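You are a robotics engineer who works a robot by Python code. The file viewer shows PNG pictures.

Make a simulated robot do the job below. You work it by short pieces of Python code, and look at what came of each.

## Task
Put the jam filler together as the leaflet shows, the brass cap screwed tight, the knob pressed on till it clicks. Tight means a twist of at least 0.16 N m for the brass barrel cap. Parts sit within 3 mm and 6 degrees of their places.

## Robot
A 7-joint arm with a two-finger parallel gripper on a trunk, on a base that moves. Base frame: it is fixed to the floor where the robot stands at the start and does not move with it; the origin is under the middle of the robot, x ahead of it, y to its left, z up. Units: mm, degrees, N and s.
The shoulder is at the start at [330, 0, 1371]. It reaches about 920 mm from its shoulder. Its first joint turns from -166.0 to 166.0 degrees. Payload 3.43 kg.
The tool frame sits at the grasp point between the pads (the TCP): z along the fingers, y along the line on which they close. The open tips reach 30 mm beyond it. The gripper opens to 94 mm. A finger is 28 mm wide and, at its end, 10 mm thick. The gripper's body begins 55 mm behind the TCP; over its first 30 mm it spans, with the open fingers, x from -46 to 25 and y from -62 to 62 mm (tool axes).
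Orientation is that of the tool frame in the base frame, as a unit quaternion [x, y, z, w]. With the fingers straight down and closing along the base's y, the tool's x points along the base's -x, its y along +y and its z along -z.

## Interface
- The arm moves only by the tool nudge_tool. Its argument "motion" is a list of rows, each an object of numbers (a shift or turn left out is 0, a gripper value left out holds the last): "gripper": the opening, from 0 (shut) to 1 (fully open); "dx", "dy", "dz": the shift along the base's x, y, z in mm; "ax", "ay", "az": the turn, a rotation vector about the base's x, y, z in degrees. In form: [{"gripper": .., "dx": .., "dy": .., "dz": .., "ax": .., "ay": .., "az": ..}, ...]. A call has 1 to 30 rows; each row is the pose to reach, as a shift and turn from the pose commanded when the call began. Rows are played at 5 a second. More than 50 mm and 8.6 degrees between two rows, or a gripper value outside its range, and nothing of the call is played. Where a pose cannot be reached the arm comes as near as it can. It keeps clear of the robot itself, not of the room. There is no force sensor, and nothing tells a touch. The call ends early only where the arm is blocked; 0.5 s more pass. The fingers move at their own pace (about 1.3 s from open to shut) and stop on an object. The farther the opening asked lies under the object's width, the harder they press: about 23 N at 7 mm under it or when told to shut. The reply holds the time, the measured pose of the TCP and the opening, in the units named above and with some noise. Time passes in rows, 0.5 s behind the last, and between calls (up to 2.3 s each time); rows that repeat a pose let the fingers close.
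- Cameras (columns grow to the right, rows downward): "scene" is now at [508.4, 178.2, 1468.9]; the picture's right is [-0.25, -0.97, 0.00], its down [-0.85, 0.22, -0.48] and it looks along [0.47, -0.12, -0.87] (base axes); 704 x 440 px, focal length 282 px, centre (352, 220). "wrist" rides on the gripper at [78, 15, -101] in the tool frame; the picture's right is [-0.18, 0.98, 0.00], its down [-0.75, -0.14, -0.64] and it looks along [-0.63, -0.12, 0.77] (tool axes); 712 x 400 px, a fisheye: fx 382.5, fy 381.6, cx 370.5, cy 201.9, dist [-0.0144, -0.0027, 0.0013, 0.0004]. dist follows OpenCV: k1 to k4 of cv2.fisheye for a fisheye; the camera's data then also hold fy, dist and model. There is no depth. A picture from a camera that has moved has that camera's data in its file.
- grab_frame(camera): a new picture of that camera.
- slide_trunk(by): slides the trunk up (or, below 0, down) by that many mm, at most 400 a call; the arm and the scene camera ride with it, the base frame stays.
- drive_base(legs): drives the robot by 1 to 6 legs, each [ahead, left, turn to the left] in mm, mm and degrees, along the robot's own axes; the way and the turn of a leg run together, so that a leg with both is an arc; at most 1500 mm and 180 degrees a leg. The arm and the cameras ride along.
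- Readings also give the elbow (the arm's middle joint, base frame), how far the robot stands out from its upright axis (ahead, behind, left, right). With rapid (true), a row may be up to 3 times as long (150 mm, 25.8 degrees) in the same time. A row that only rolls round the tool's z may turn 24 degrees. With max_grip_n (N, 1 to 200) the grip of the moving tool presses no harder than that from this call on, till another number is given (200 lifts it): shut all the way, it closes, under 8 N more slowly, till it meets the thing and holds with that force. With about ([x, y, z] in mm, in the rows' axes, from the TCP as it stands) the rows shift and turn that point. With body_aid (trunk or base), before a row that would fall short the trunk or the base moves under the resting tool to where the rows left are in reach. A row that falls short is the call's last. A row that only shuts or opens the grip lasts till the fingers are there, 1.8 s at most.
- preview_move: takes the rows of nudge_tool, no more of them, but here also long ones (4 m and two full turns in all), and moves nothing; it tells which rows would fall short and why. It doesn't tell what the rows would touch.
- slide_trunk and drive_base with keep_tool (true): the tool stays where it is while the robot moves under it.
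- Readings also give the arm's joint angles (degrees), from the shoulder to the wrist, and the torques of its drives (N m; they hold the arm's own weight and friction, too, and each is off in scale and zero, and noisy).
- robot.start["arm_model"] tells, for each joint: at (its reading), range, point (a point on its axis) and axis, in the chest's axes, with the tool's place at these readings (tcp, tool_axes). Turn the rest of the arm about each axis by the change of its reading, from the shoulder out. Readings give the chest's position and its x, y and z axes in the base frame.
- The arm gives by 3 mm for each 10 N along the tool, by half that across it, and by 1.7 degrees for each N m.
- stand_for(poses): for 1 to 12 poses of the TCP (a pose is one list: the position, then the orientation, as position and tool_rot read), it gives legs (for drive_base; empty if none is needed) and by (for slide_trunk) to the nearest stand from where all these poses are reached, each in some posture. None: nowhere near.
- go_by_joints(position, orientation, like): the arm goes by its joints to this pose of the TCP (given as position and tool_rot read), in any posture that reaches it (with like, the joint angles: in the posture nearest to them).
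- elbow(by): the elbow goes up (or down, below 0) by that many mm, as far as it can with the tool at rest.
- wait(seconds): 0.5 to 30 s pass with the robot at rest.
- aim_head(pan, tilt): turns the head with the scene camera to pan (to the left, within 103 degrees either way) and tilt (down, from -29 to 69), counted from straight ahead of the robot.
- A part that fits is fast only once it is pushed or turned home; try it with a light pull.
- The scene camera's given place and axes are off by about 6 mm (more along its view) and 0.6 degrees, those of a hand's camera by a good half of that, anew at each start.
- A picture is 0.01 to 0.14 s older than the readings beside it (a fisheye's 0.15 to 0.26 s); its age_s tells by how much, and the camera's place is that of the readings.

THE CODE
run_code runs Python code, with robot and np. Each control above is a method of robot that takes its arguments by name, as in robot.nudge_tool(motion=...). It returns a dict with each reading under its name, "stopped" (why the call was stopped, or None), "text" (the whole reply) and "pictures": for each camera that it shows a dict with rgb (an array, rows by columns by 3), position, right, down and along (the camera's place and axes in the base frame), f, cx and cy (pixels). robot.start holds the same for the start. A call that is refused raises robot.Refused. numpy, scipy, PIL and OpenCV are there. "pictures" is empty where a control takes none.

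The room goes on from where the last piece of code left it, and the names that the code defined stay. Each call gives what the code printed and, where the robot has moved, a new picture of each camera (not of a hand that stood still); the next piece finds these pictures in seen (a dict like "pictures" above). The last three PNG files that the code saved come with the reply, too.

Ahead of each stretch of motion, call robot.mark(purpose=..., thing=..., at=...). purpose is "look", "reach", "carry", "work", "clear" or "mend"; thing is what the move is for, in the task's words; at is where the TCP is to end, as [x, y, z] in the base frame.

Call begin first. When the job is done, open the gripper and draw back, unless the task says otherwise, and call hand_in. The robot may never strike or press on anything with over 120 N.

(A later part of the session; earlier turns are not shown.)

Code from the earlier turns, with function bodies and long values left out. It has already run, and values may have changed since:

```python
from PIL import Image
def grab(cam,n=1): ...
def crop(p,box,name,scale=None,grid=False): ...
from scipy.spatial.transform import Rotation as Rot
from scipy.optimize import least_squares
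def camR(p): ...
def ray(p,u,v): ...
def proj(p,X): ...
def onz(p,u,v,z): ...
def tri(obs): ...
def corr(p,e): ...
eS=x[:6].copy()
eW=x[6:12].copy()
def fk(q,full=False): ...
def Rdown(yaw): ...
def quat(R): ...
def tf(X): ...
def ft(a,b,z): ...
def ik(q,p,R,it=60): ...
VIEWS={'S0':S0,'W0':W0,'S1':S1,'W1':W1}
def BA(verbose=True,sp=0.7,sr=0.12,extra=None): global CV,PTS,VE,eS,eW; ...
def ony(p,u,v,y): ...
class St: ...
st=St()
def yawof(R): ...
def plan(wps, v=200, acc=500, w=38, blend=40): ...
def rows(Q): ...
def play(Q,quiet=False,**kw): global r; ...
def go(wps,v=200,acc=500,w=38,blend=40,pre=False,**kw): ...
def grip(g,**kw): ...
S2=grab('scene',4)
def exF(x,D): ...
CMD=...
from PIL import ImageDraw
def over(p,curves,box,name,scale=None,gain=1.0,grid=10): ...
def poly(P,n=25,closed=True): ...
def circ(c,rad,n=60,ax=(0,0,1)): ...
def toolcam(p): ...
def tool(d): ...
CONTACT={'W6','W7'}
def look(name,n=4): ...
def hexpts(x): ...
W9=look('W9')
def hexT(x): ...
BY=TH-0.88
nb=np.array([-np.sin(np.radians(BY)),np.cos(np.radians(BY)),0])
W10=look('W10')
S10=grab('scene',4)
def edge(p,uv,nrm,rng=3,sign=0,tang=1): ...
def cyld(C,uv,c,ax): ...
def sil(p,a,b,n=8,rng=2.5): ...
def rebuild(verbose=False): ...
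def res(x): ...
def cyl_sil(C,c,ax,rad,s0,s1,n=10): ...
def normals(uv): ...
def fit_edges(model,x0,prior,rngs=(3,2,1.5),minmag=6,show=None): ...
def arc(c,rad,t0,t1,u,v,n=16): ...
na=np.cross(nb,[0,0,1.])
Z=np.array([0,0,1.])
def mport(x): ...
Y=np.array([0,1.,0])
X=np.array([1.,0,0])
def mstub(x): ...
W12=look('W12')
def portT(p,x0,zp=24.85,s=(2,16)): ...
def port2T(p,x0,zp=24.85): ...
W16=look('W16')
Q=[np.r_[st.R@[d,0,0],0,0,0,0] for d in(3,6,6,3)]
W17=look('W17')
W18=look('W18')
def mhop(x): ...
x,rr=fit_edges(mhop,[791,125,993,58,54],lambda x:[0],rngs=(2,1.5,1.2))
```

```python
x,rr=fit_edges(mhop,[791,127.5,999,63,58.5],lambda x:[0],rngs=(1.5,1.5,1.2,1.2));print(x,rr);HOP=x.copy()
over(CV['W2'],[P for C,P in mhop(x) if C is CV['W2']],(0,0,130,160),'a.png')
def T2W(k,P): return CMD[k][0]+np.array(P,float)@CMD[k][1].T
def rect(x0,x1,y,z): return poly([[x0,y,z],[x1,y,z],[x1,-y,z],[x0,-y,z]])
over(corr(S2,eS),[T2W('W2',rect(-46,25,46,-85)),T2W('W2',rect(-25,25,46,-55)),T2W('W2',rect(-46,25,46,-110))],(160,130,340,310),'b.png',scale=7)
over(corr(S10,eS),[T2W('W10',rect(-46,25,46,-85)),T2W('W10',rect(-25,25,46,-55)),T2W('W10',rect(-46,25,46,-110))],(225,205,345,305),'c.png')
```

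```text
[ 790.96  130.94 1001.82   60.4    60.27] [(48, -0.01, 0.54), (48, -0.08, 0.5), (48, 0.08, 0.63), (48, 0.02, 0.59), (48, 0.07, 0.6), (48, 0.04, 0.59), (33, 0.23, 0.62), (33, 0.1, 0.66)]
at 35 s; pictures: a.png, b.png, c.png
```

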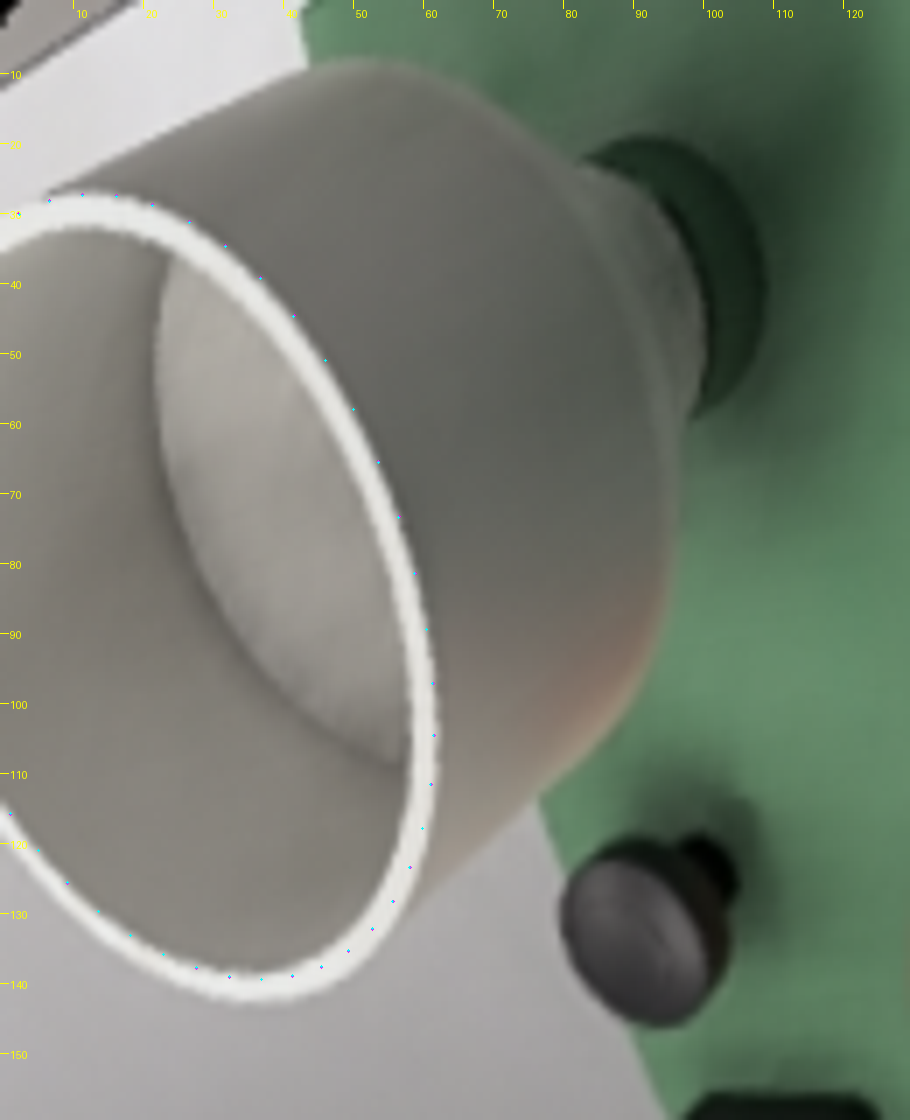

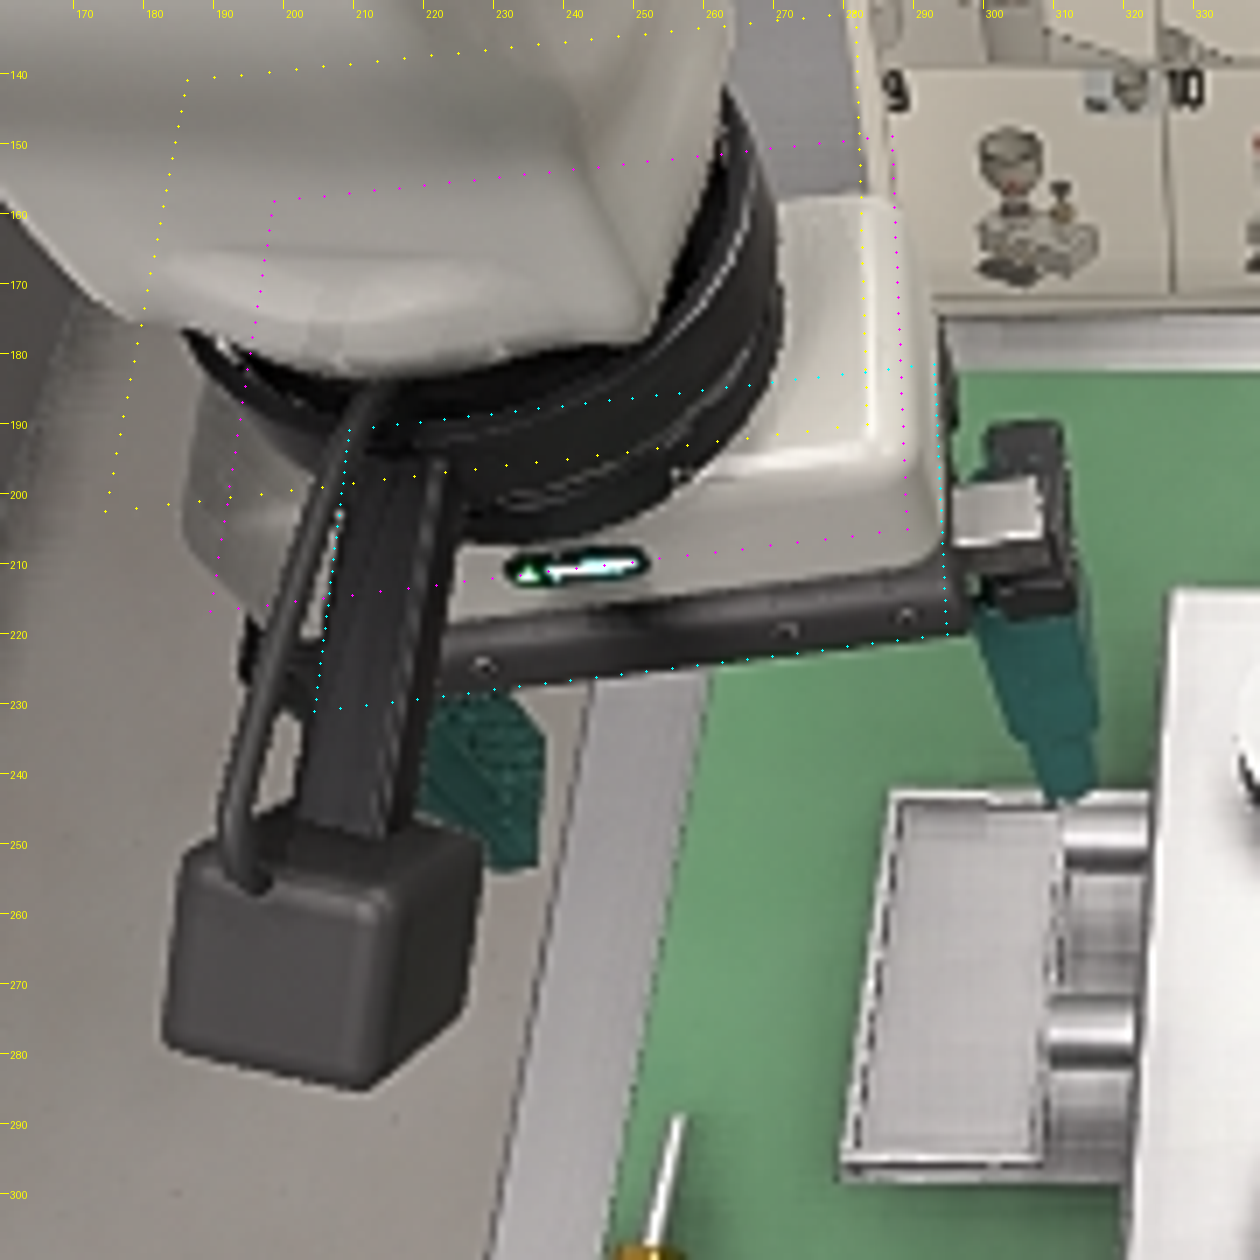

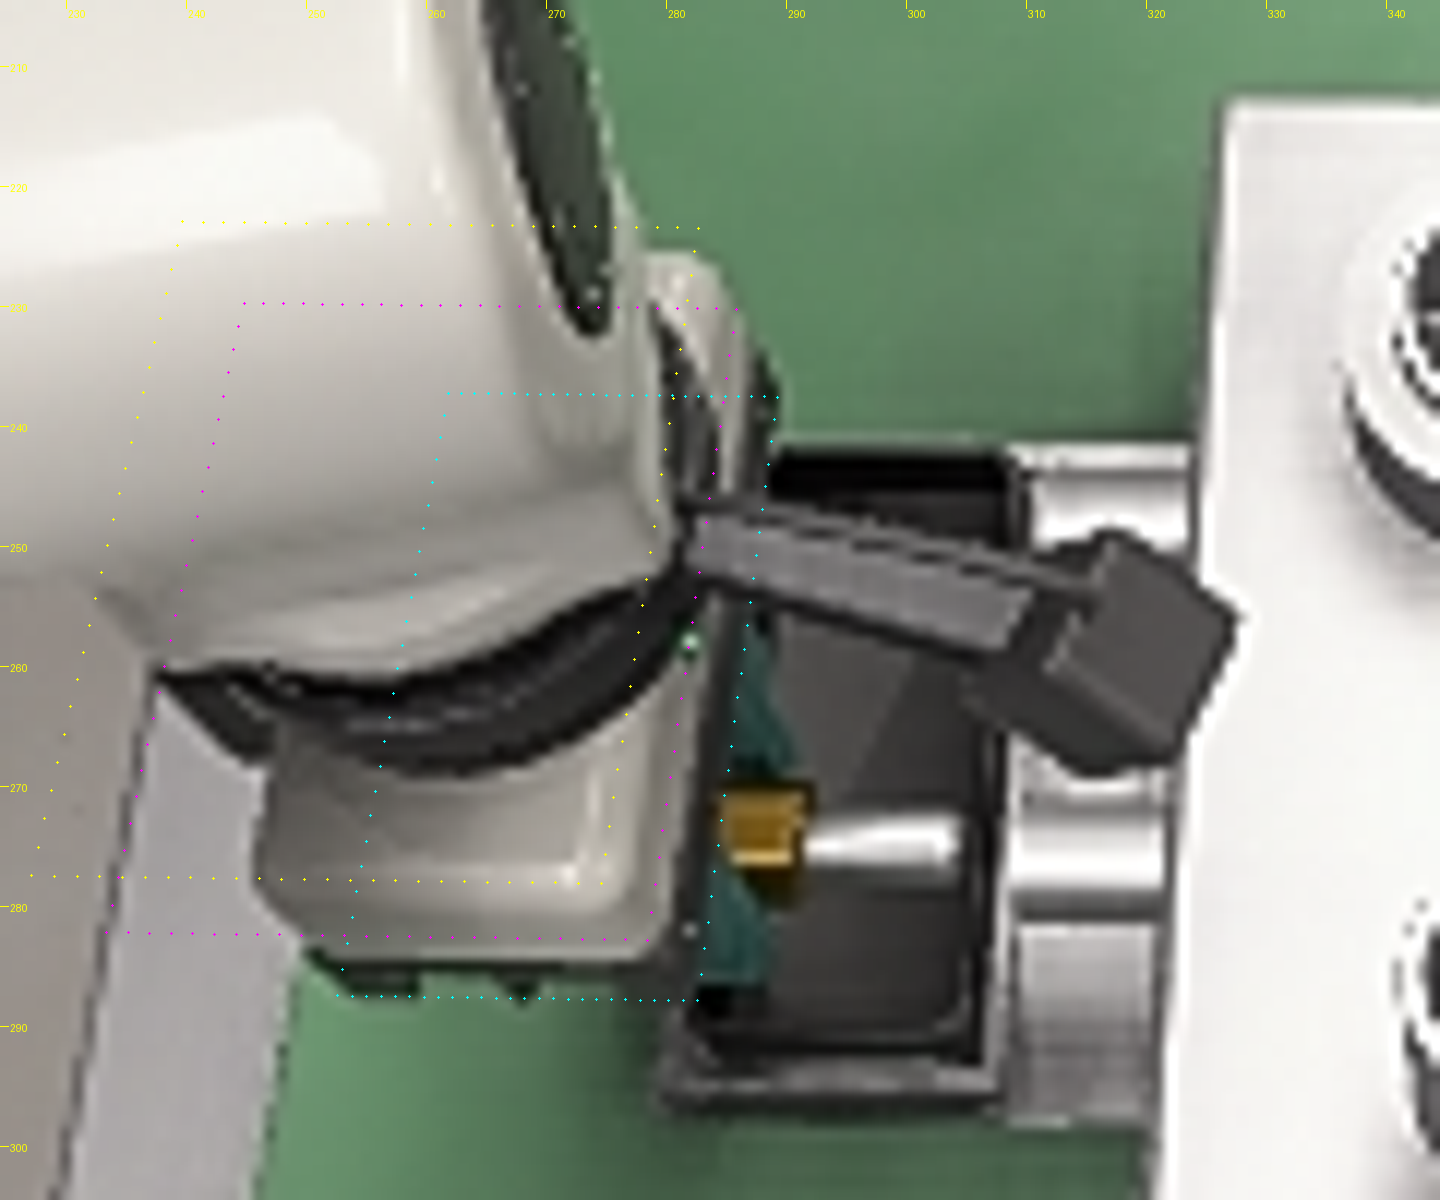

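```python
def lean(yaw,roll): 
    f=np.array([np.cos(np.radians(yaw)),np.sin(np.radians(yaw)),0]);return Rot.from_rotvec(-np.radians(roll)*f).as_matrix()@Rdown(yaw)
RN=lean(-34.3,6)
hc=ft(789,245.5,875.9)
g=hc-RN@np.array([4,0,26.9])
robot.mark(purpose='reach',thing='right nozzle',at=g.tolist())
go([(st.p+[0,0,35],None,None),(np.r_[st.p[:2],1050],BY+90-22,None),(np.r_[g[:2],1050]+ft(-6,0,0),lean(-30,5),None),(g+[0,0,55]+ft(-4,0,0),RN,None)],v=190,w=40,blend=[15,50,50])
W19=look('W19');S19=grab('scene',4)
crop(W19,(260,0,480,230),'a.png',grid=10,scale=6)
```

```text
rows 18 t 39.0 stopped None cmd [826.35  41.2  957.65] tab [789.72 246.79 957.65] meas-cmd [-1.65 -0.7  -0.45] rot err [ 0.09 -0.09 -0.17] gap 33.6 
  q [-81.7, 64.2, 112.9, 122.5, -61.8, -85.2, -12.3] tau [-1.33, 12.34, -5.64, 4.29, -1.03, 0.01, 0.18] chest [557.8, 1.9, 1370.6]
W19 cam in cmd tool [  78.     14.94 -100.36] [-0.2  -0.08  0.15]
at 39 s; pictures: scene, wrist, a.png
```

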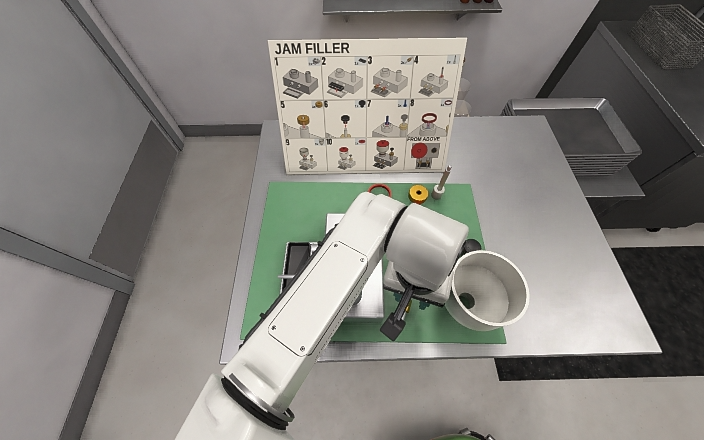

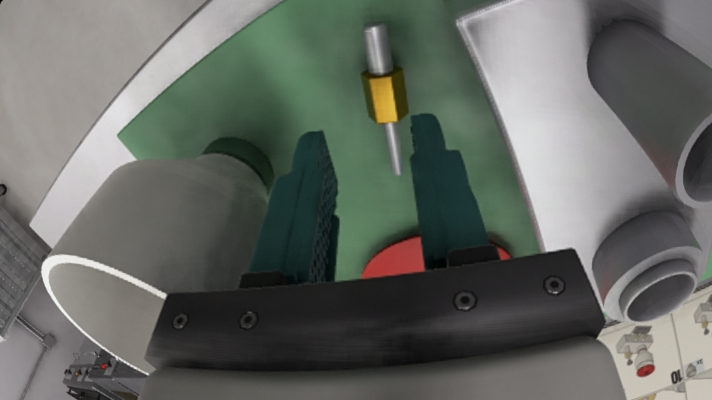

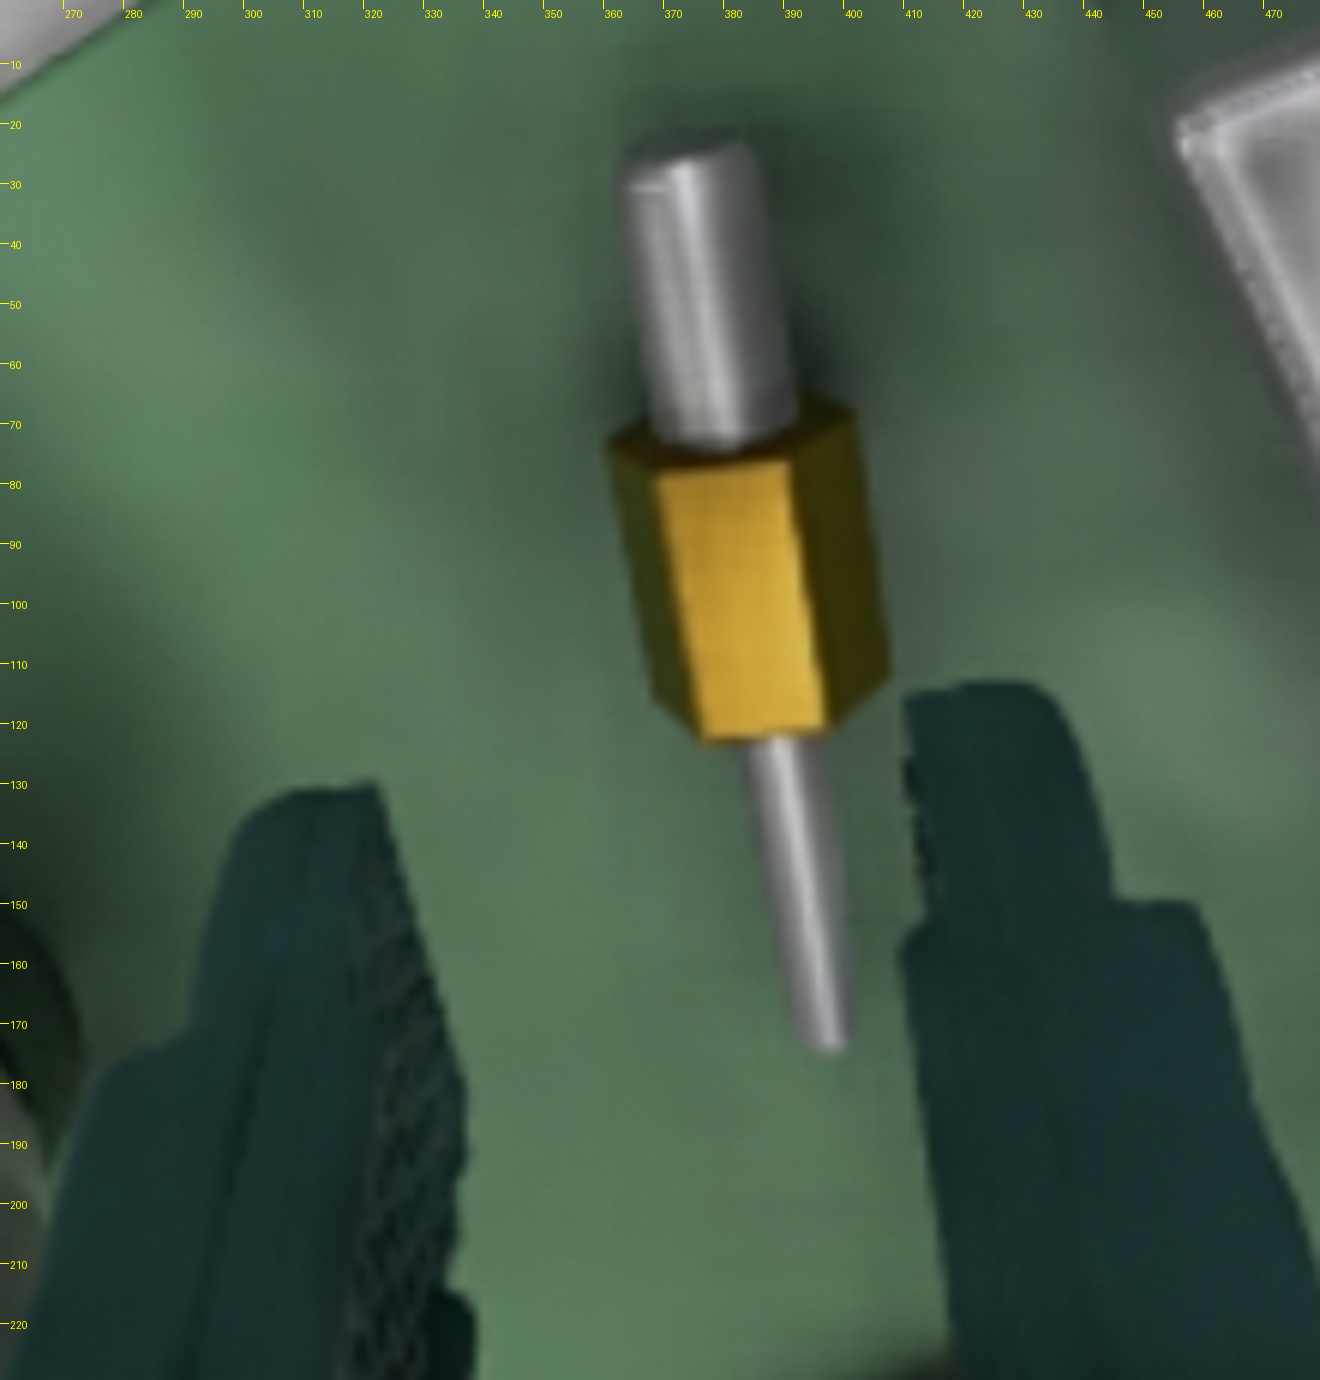

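```python
C=corr(VIEWS['W19'],eW)
hx=[(360,73),(368.3,78.3),(390.7,76.2),(402,68),(368.3,116),(376,123),(397,121),(408.3,111.7)]
s2=least_squares(lambda x:np.r_[(proj(C,hexpts(x))-hx).ravel(),(x[2]-875.9)*5],[789,245,875.9,-34,10.8,25]);print(s2.x,s2.fun);HX2=s2.x.copy()
C8=CV['W8'];hx8=[(350,87),(360.1,92.5),(382.8,88.6),(393.3,79.5),(360.3,130),(370.2,137.5),(391.5,134.7),(401.5,123.7)]
print(least_squares(lambda x:np.r_[(proj(C8,hexpts(x))-hx8).ravel(),(x[2]-875.9)*5],[772,556,875,-18,10,24]).x)
over(C,[circ(ft(791,128,999.5),63,120),circ(ft(791,128,999.5),59,120)],(20,120,300,390),'a.png')
over(C,[circ(PTS['barrel'],19),circ(PTS['barrel'],16),circ(PTS['boss'],22),circ(PTS['boss'],19)],(560,0,712,340),'b.png',scale=4)
```

```text
[786.78 246.74 875.9  -35.36  10.78  25.2 ] [-0.18 -0.19 -0.01  0.18 -0.3  -0.11  0.15  0.19 -0.17 -0.43  0.46 -0.01  0.25  0.14 -0.21  0.22  0.  ]
[768.66 556.26 875.9  -18.17  10.88  25.45]
at 39 s; pictures: a.png, b.png
```

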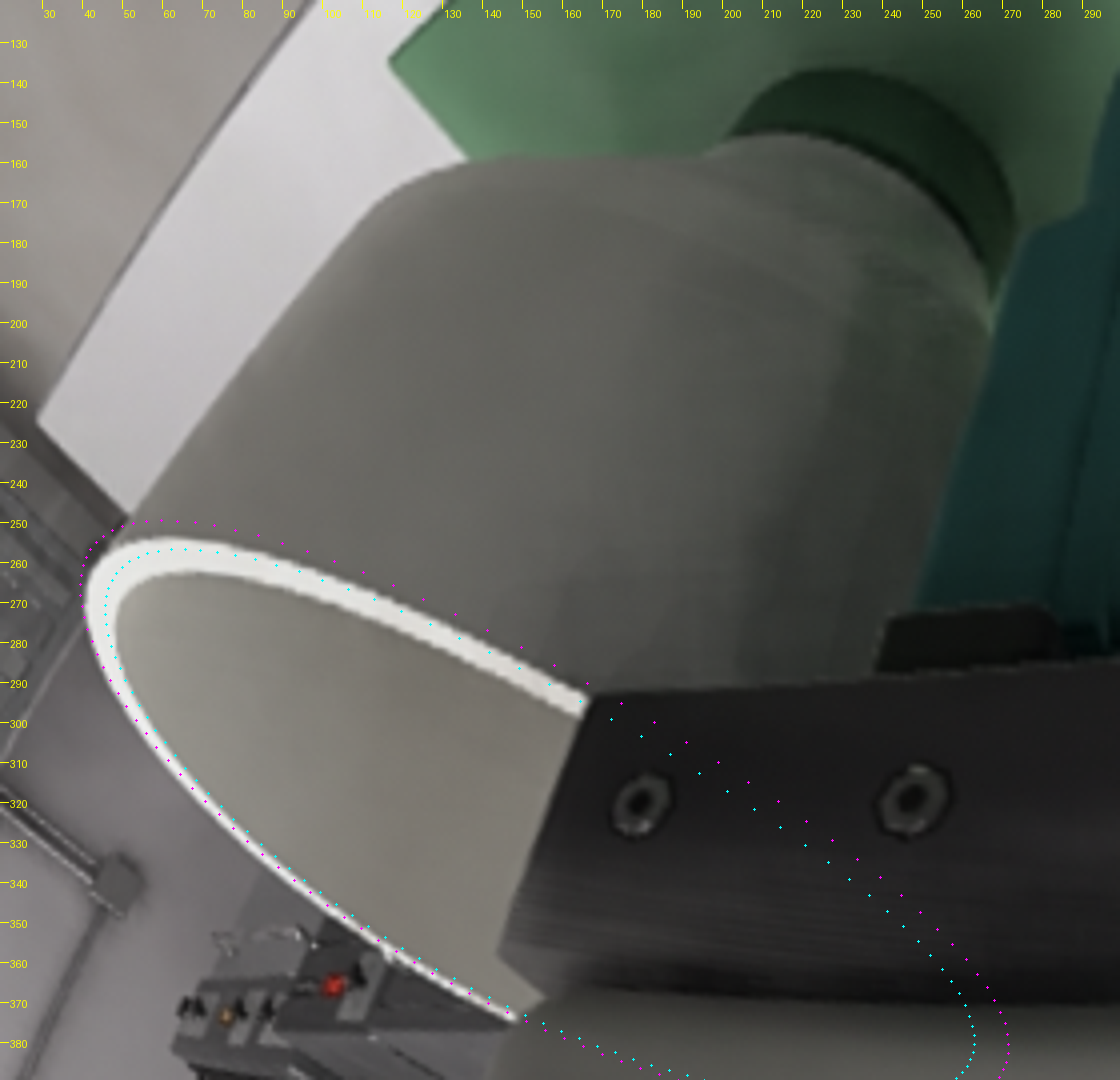

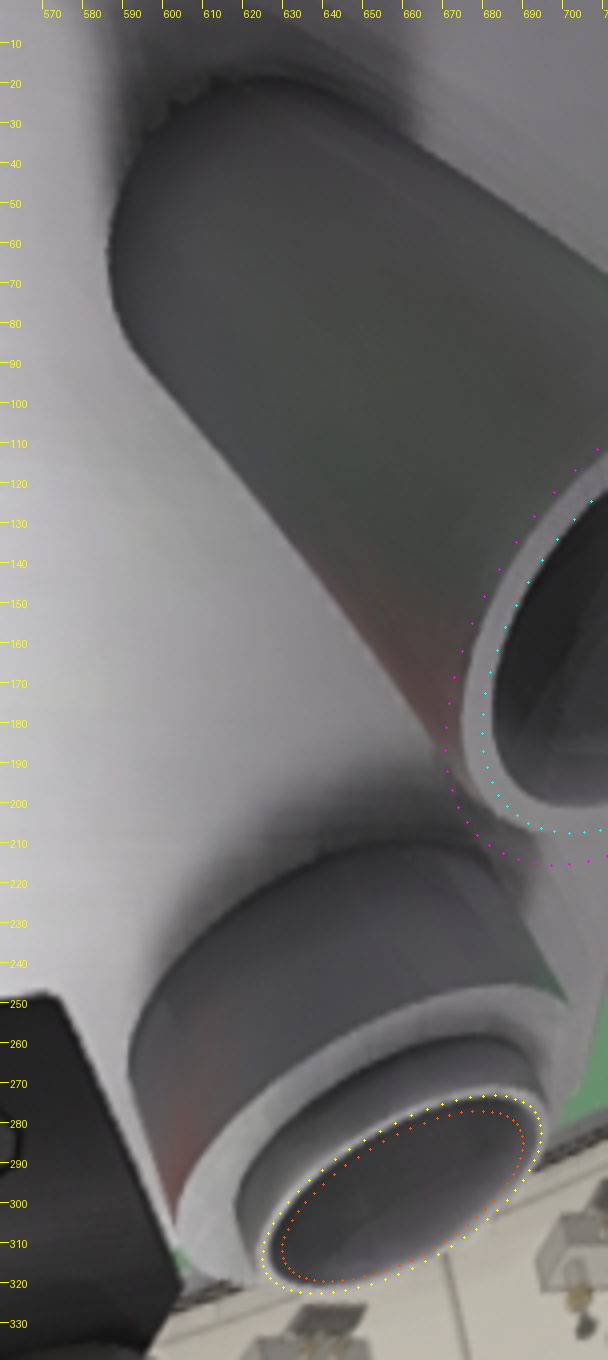

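```python
RN=lean(HX2[3],6)
g=ft(*HX2[:3])-RN@np.array([4,0,26.9]);GZ=g[2];print(g,tf(g))
go([(g+[0,0,28],RN,None),(g,None,None)],v=110,acc=300,blend=15)
grip(0)
W20=look('W20')
crop((255*(W20['rgb']/255.)**.7).astype(np.uint8),(290,30,450,260),'a.png',grid=10,scale=6)
```

```text
[828.39  41.86 902.65] [791.52 247.94 902.65]
rows 5 t 40.3 stopped None cmd [828.39  41.86 902.65] tab [791.52 247.94 902.65] meas-cmd [-0.39 -0.36  0.65] rot err [ 0.05 -0.14 -0.35] gap 33.6 
  q [-81.7, 61.1, 117.9, 115.8, -57.5, -80.0, -7.7] tau [-1.09, 11.21, -5.34, 4.93, -0.8, -0.03, 0.12] chest [557.8, 1.9, 1370.6]
rows 1 t 41.1 stopped None cmd [828.39  41.86 902.65] tab [791.52 247.94 902.65] meas-cmd [-0.39 -0.36  0.45] rot err [ 0.05 -0.14 -0.35] gap 20.7 
  q [-81.8, 61.1, 118.0, 115.8, -57.5, -80.0, -7.7] tau [-1.23, 11.53, -5.65, 4.94, -0.92, 0.06, 0.22] chest [557.8, 1.9, 1370.6]
W20 cam in cmd tool [  77.42   15.91 -102.47] [-0.18 -0.03  0.56]
at 41 s; pictures: scene, wrist, a.png
```

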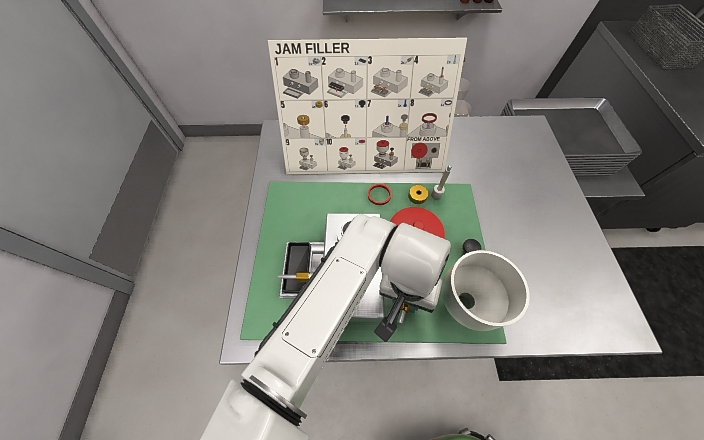

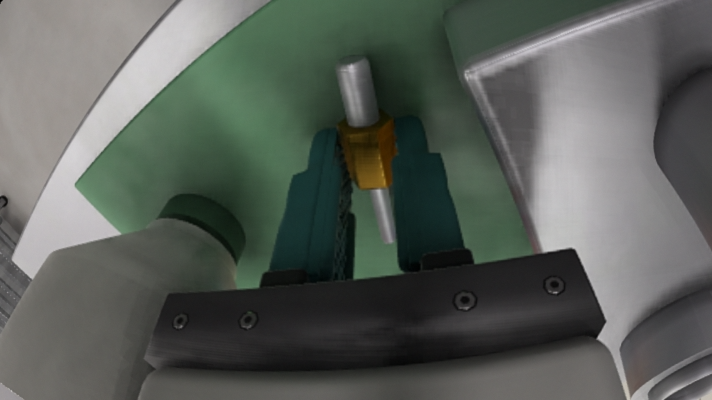

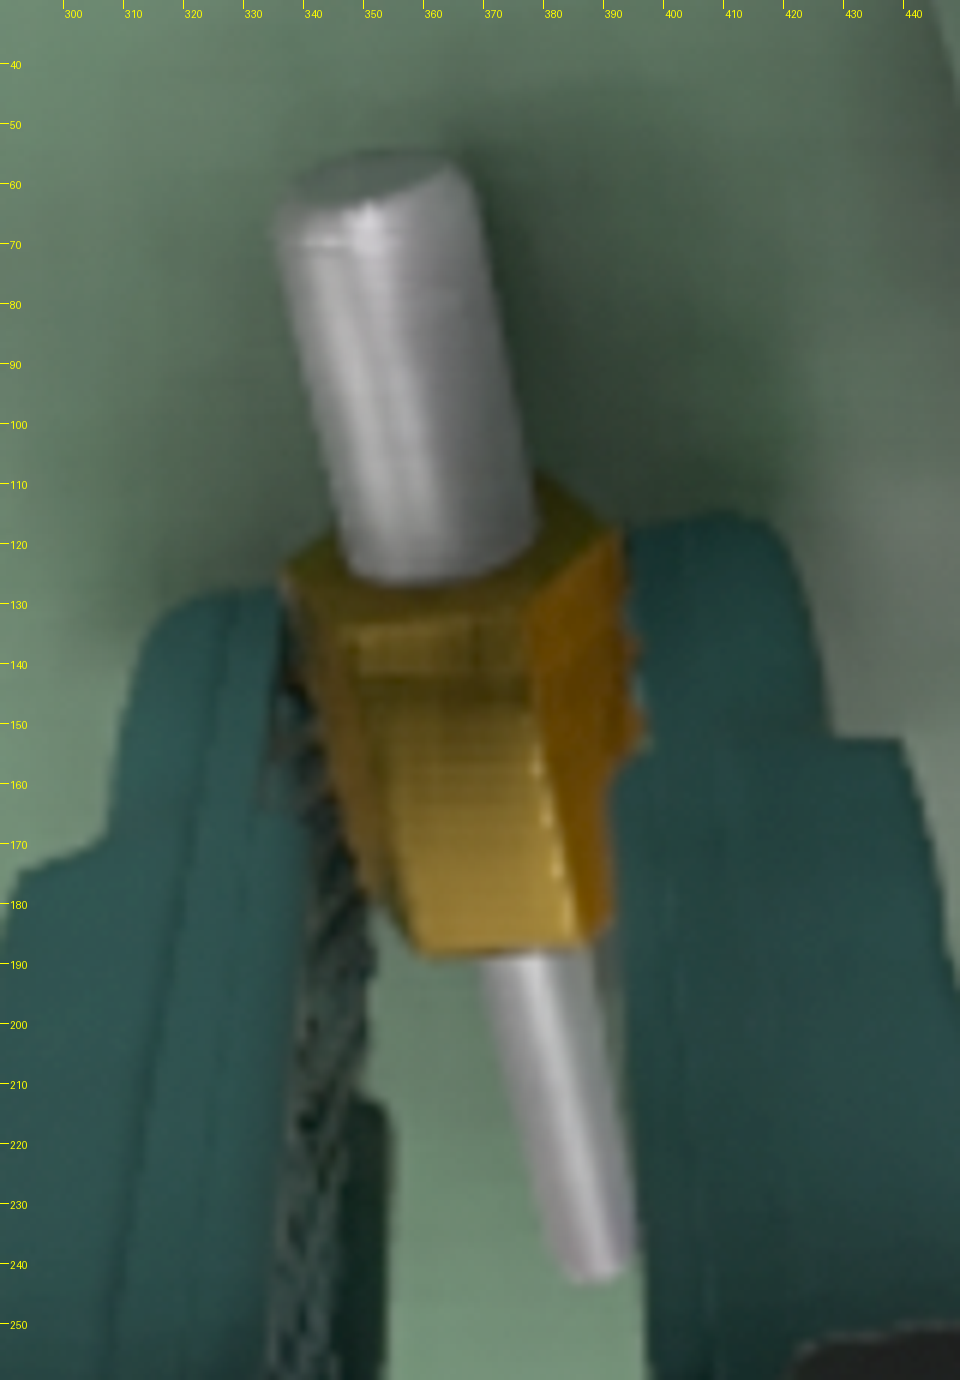

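```python
def nozT(p,z,x0):
    CT=toolcam(p)
    def m(x):
        c=np.array([x[0],x[1],z]);ax=np.array([1,x[2],0]);tip=c-x[4]*ax
        return [(CT,P) for P in cyl_sil(CT,c,ax,x[3],-22,-4)]+[(CT,arc(c,4.9,50,130,Y,Z,8)),(CT,arc(tip,2.2,60,120,Y,-Z,5))]
    return fit_edges(m,x0,lambda x:[0])
for p,zs in((W9,[23]),(W10,[23]),(W20,[25,26,27])):
    for z in zs: x,rr=nozT(p,z,[43.6-(z-23)*.45,0.2,0,6,88]);print(z,x,np.degrees(x[2]),rr)
P2=CMD['W18'][0]+CMD['W18'][1]@np.array([18.56,-59.5,23.0]);print(tf(P2))
```

```text
23 [43.34  0.36  0.01  6.02 89.62] 0.3200011889232177 [(10, 0.01, 0.13), (10, -0.06, 0.23), (8, 0.07, 0.33), (5, -0.09, 0.16)]
23 [43.75  0.33  0.01  6.04 89.94] 0.4060044831620313 [(10, -0.06, 0.24), (10, -0.03, 0.18), (8, 0.0, 0.19), (5, -0.01, 0.12)]
25 [42.45  0.62  0.01  5.92 89.28] 0.7455675671799968 [(10, -0.0, 0.21), (10, -0.04, 0.15), (8, -0.01, 0.33), (5, -0.05, 0.16)]
26 [42.15  0.5   0.01  5.97 90.02] 0.7390128472379976 [(10, -0.02, 0.24), (10, -0.05, 0.19), (8, -0.01, 0.33), (5, 0.0, 0.16)]
27 [41.85  0.37  0.01  6.01 90.77] 0.660185482005873 [(10, -0.01, 0.25), (10, -0.05, 0.19), (8, 0.0, 0.32), (5, 0.0, 0.17)]
[894.15 438.8  911.3 ]
at 41 s; pictures: none, as the robot has not moved
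```

```python
RI=lean(BY+90+.3,6)
pre=P2+nb*8-RI@np.array([42.3,0.56,25.5])+[0,0,.3];print(tf(pre))
robot.mark(purpose='carry',thing='right nozzle',at=(pre-nb*33).tolist())
go([(st.p+[0,0,70],None,None),(st.p+[0,0,148],lean(-20,6),None),(np.r_[(pre+nb*8)[:2],1050],lean(BY+90-14,6),None),(pre+nb*8+[0,0,25],RI,None),(pre,None,None)],v=200,w=41,blend=[25,45,45,15])
W21=look('W21');S21=grab('scene',6)
crop((255*(W21['rgb']/255.)**.7).astype(np.uint8),(280,0,600,260),'a.png',grid=10,scale=5)
```

```text
[892.59 489.12 937.02]
rows 19 t 45.3 stopped None cmd [986.62 250.05 937.02] tab [892.59 489.12 937.02] meas-cmd [ 0.58  1.15 -1.52] rot err [ 0.11  0.18 -0.47] gap 20.7 
  q [-81.5, 56.6, 87.8, 83.9, -57.8, -82.9, -76.5] tau [0.47, 16.21, -6.97, 4.97, -0.87, 0.21, 0.26] chest [558.4, 0.6, 1372.0]
W21 cam in cmd tool [  74.34   15.02 -100.7 ] [-0.2  -0.13  0.59]
at 45 s; pictures: scene, wrist, a.png
```

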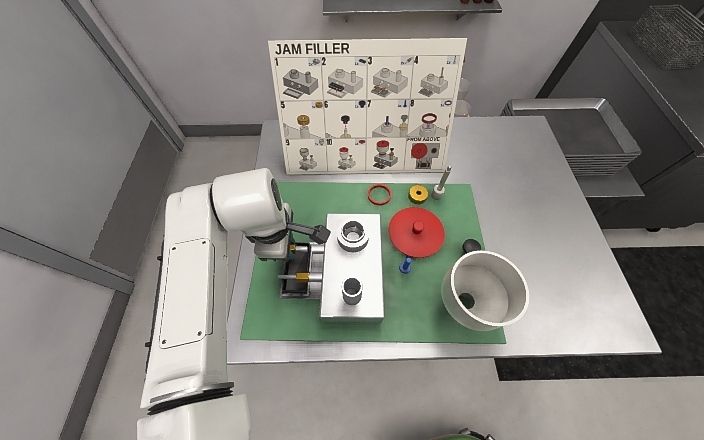

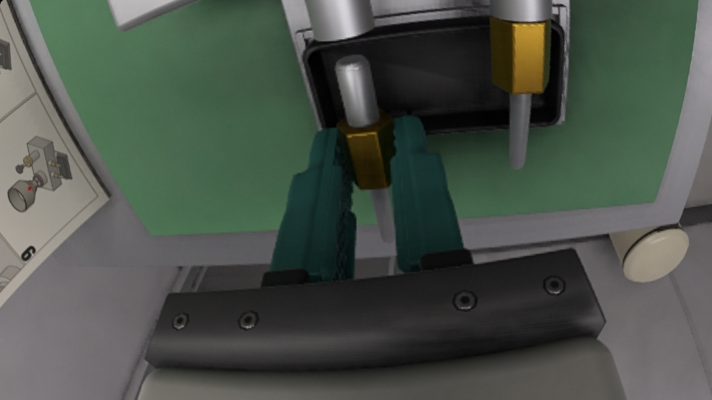

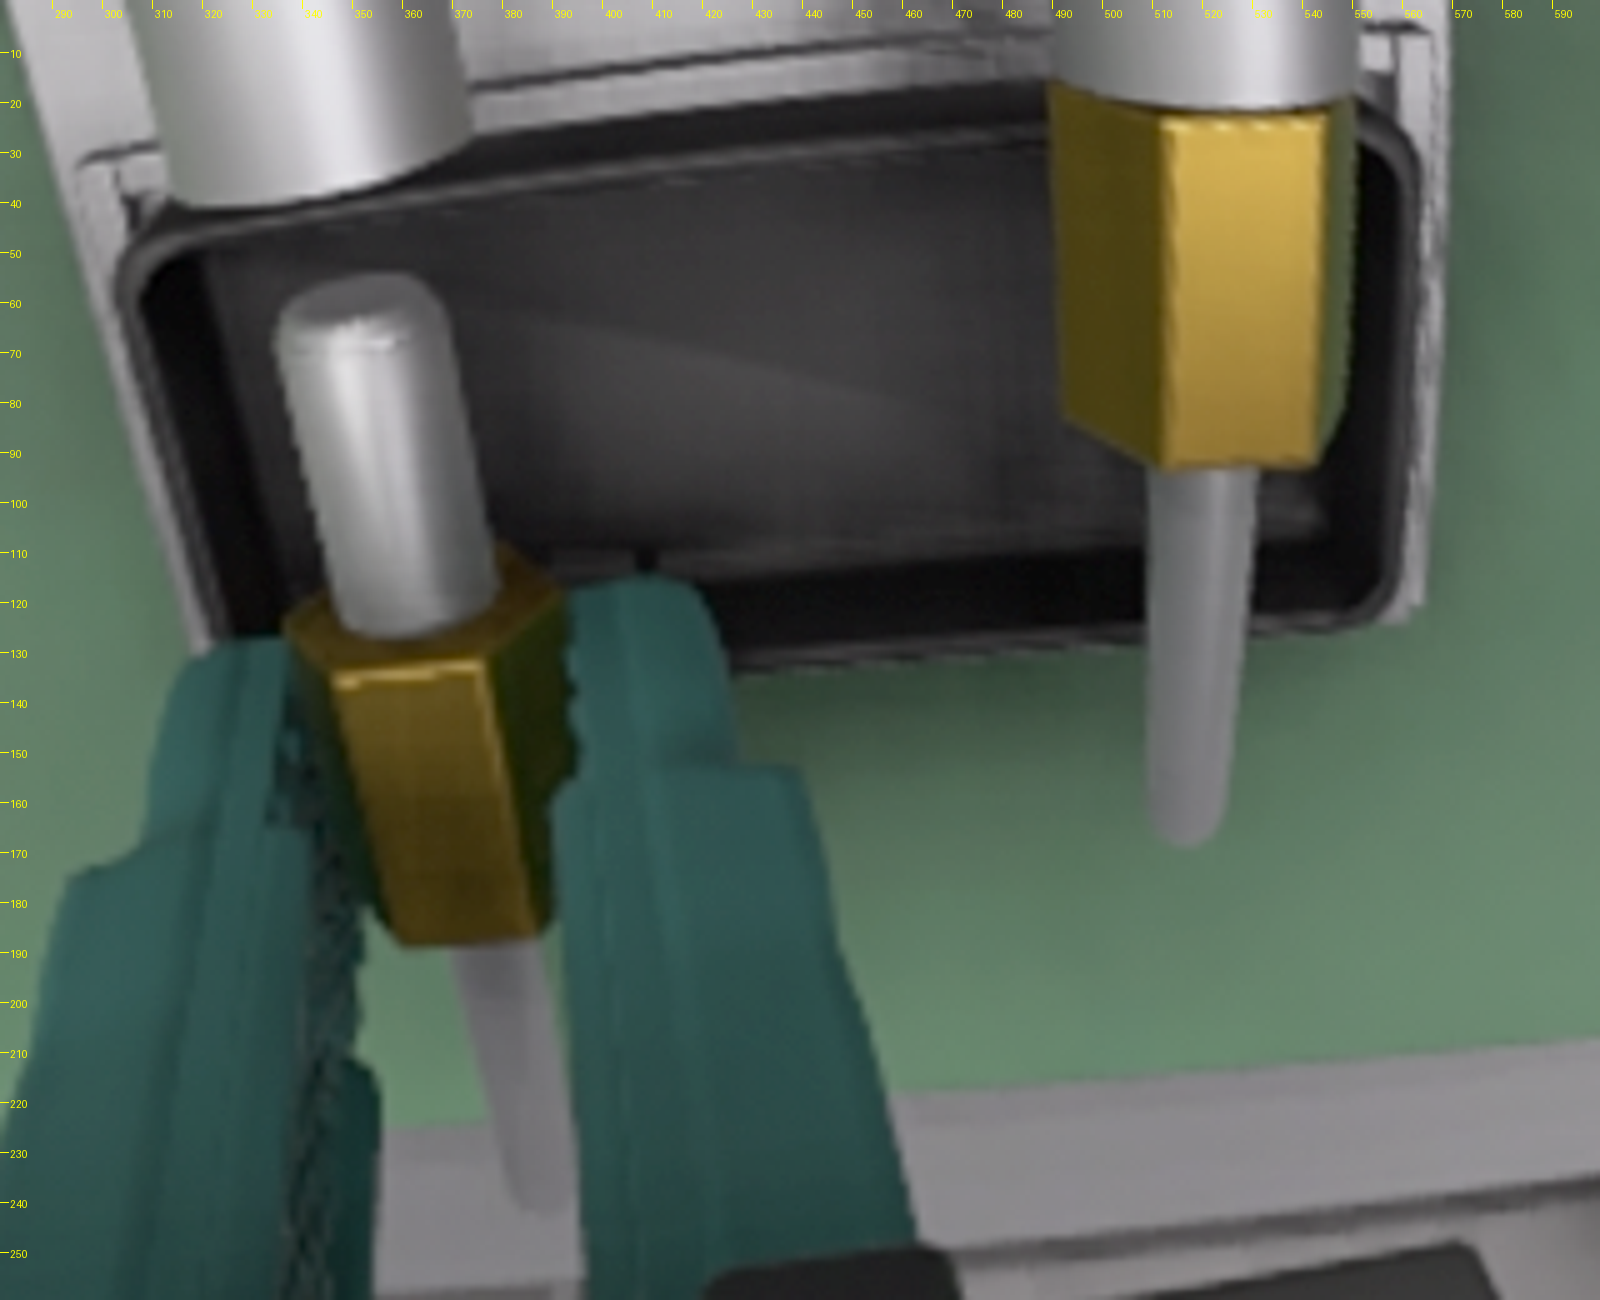

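```python
CT=toolcam(W21)
print('stub',nozT(W21,25.5,[42.3,.5,0,6,89.7]))
for z in(24,25.5,27): print(z,portT(W21,[51-(z-25.5)*.25,0.6],z,s=(1.5,9)))
# both ports, known spacing
lat=st.R.T@(-na);print(lat)
def two(p,lat,x0,s,sp):
    CT=toolcam(p)
    def m(x):
        c=np.array(x[:3]);c2=c+lat*sp+[x[4],0,0];M=[]
        for cc,ss in((c,s[0]),(c2,s[1])): M+=[(CT,P) for P in cyl_sil(CT,cc,X,x[3],ss[0],ss[1],10)]+[(CT,arc(cc,x[3]-.13,30,140,Y,-Z,12))]
        return M
    return fit_edges(m,x0,lambda x:[0],rngs=(4,3,2,1.5))
print('W12',two(W12,-Y,[39.7,1,23,10.45,0],((2,16),(2,16)),60))
print('W21',two(W21,lat,[51,.6,25.5,10.45,0],((1.5,9),(1,5)),60))
```

```text
stub (array([42.17,  0.43,  0.  ,  6.05, 89.16]), [(10, 0.0, 0.17), (10, -0.01, 0.19), (8, 0.0, 0.14), (5, 0.08, 0.15)])
24 (array([52.46,  0.74,  0.01, 10.25]), [(11, -0.03, 0.34), (12, -0.09, 0.48), (16, -0.12, 0.71)])
25.5 (array([52.61,  0.65, -0.  , 10.39]), [(11, 0.02, 0.5), (12, -0.05, 0.31), (16, 0.03, 0.14)])
27 (array([52.25,  0.47, -0.  , 10.51]), [(11, -0.03, 0.48), (12, -0.02, 0.3), (16, -0.01, 0.15)])
[-0.01  0.99 -0.1 ]
W12 (array([39.67,  1.08, 23.21, 10.49, -0.06]), [(9, 0.0, 0.27), (10, -0.09, 0.32), (11, -0.0, 0.26), (10, 0.0, 0.16), (10, 0.11, 0.16), (12, 0.01, 0.23)])
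W21 (array([53.17,  0.89, 23.16, 10.18,  0.25]), [(7, 0.01, 0.2), (10, -0.06, 0.35), (12, 0.0, 0.14), (9, -0.27, 0.65), (0, 0, 0), (12, -0.05, 0.86)])
at 45 s; pictures: none, as the robot has not moved
```

```python
def tiles(items,name,hw=14,sc=11,cols=5,gain=1.3):
    T=[]
    for p,lab,uv in items:
        u,v=int(round(uv[0])),int(round(uv[1]));box=(u-hw,v-hw,u+hw,v+hw)
        rgb=(255*(p['rgb']/255.)**(1/gain)).astype(np.uint8)
        im=Image.fromarray(rgb).crop(box).resize((2*hw*sc,)*2,Image.BICUBIC);d=ImageDraw.Draw(im)
        cx,cy=(uv[0]-box[0]+.5)*sc,(uv[1]-box[1]+.5)*sc
        for a,b in(((-9,0),(-3,0)),((3,0),(9,0)),((0,-9),(0,-3)),((0,3),(0,9))): d.line([(cx+a[0],cy+a[1]),(cx+b[0],cy+b[1])],fill=(255,0,255))
        for k in range(-10,11,5): d.line([(cx+k*sc,0),(cx+k*sc,6)],fill=(255,255,0));d.line([(0,cy+k*sc),(6,cy+k*sc)],fill=(255,255,0))
        d.text((10,10),'%s %.1f,%.1f'%(lab,*uv),fill=(255,255,0));T.append(im)
    w=2*hw*sc+4;o=Image.new('RGB',(w*min(cols,len(T)),w*((len(T)-1)//cols+1)))
    for i,t in enumerate(T):o.paste(t,(w*(i%cols),w*(i//cols)))
    o.save(name)
it=[]
for v in('W12','W18','W21'):
    C=corr(VIEWS[v],eW)
    for k in('matFL','matNL','leafL','bodyFL','frO'): it.append((C,v+k,proj(C,PTS[k])))
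tiles(it,'a.png')
```

```text
at 45 s; pictures: a.png
```

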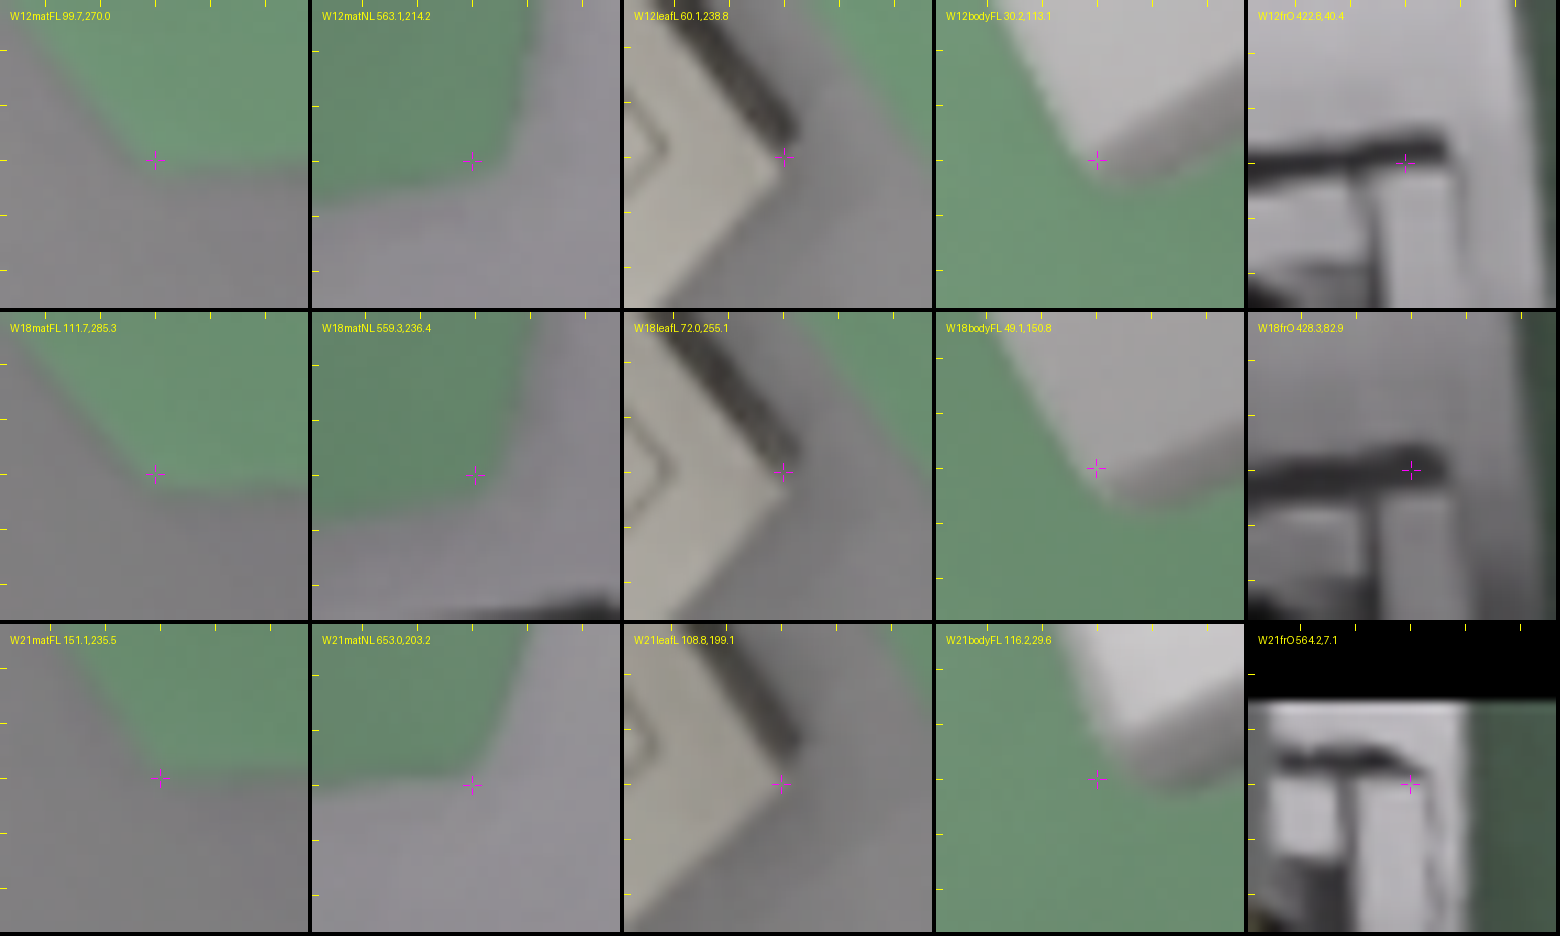

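```python
crop(W21,(480,0,570,40),'a.png',grid=10,scale=14)
L,m=sil(W21,(490,2),(490,13),6,2.5);print(L.round(1).tolist(),m.round())
Rr_,m=sil(W21,(551.5,2),(551.5,17),8,2.5);print(Rr_.round(1).tolist(),m.round())
L2,m=sil(W21,(307.5,2),(313.5,34),10,2.5);print(L2.round(1).tolist(),m.round())
R2,m=sil(W21,(370.5,2),(374,23),8,2.5);print(R2.round(1).tolist(),m.round())
def f(x):
    c=np.array([53,x[0],x[1]]);return np.r_[[cyld(CT,q,c,X)-x[2] for q in np.vstack([L2,R2])],[cyld(CT,q,c+lat*60*0.998,X)-x[3] for q in np.vstack([L,Rr_])]]
s=least_squares(f,[.6,25.5,10.4,10.4],loss='soft_l1',f_scale=.1);print(s.x,s.fun)
```

```text
[[489.6, 2.0], [489.8, 4.2], [488.0, 6.4], [492.5, 8.6], [489.3, 10.8], [489.5, 13.0]] [19.  9.  6.  4.  7.  8.]
[[551.6, 2.0], [554.0, 4.1], [551.3, 6.3], [551.5, 8.4], [551.7, 10.6], [551.6, 12.7], [553.0, 14.9], [554.0, 17.0]] [52. 13. 24. 66. 59. 36. 12. 20.]
[[305.0, 2.5], [305.8, 6.0], [306.7, 9.5], [307.6, 13.0], [308.5, 16.5], [309.4, 20.1], [310.3, 23.6], [310.2, 27.3], [312.3, 30.5], [312.9, 34.1]] [41. 47. 49. 45. 42. 43. 36.  6. 19. 30.]
[[369.7, 2.1], [370.9, 5.0], [371.3, 8.0], [371.7, 11.0], [372.6, 14.0], [372.7, 17.0], [374.3, 19.9], [374.3, 23.0]] [46. 37. 45. 29. 27.  7. 14. 27.]
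[ 0.46 26.96 10.47 10.52] [-0.07 -0.02 -0.   -0.02 -0.    0.01 -0.    0.35 -0.07  0.05 -0.12  0.07  0.01 -0.06  0.04 -0.12  0.21  0.02 -0.16 -0.17  0.5  -0.95  0.19  0.18 -0.02  0.77
 -0.16 -0.11 -0.06 -0.11  0.36  0.69]
at 45 s; pictures: a.png
```

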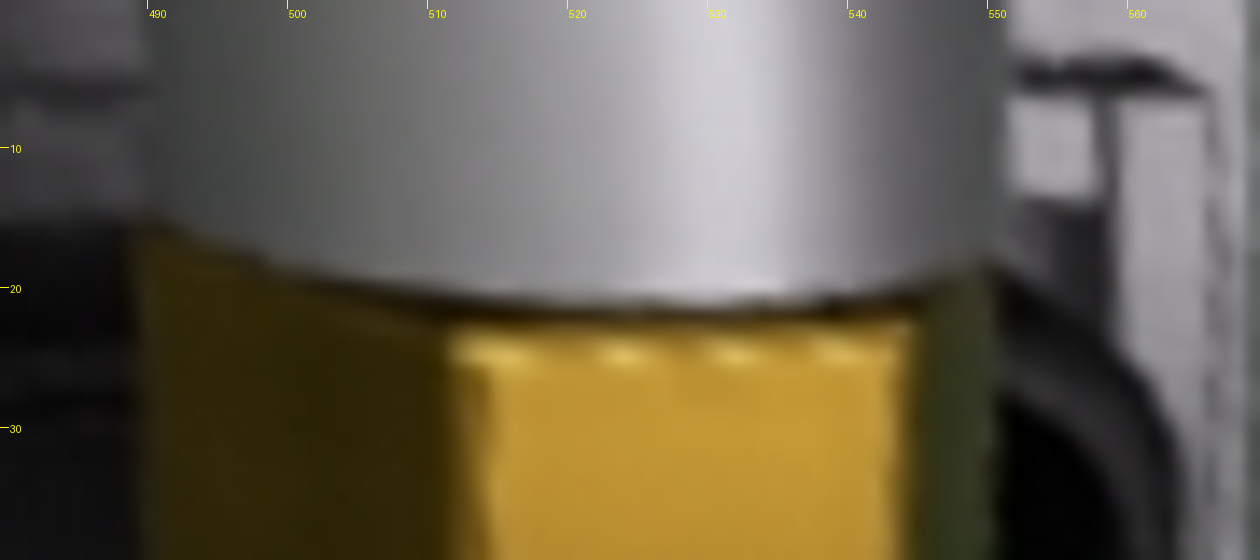

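```python
robot.mark(purpose='work',thing='right nozzle into the far port',at=tool([36,0,.6]).tolist())
go([(tool([5,0.05,0.6]),None,None),(tool([13.5,0.05,0.6]),None,None)],v=25,acc=100,blend=3)
W22=look('W22');CONTACT.add('W22')
print(portT(W22,[39,0.6],26))
crop(W22,(270,0,450,200),'a.png',grid=10,scale=6)
```

```text
rows 4 t 46.9 stopped None cmd [983.12 237.01 936.42] tab [892.47 475.62 936.42] meas-cmd [-0.02  1.29  0.48] rot err [ 0.11  0.18 -0.47] gap 20.7 
  q [-81.9, 55.9, 88.4, 86.4, -56.9, -83.6, -78.5] tau [0.94, 14.64, -5.7, 6.19, -1.12, -0.05, 0.11] chest [558.3, 0.6, 1372.1]
W22 cam in cmd tool [  74.99   14.45 -101.45] [-0.18 -0.01  0.57]
(array([37.94, -0.22,  0.  , 10.6 ]), [(11, 0.11, 0.56), (11, -0.06, 0.53), (16, 0.03, 0.19)])
at 47 s; pictures: scene, wrist, a.png
```

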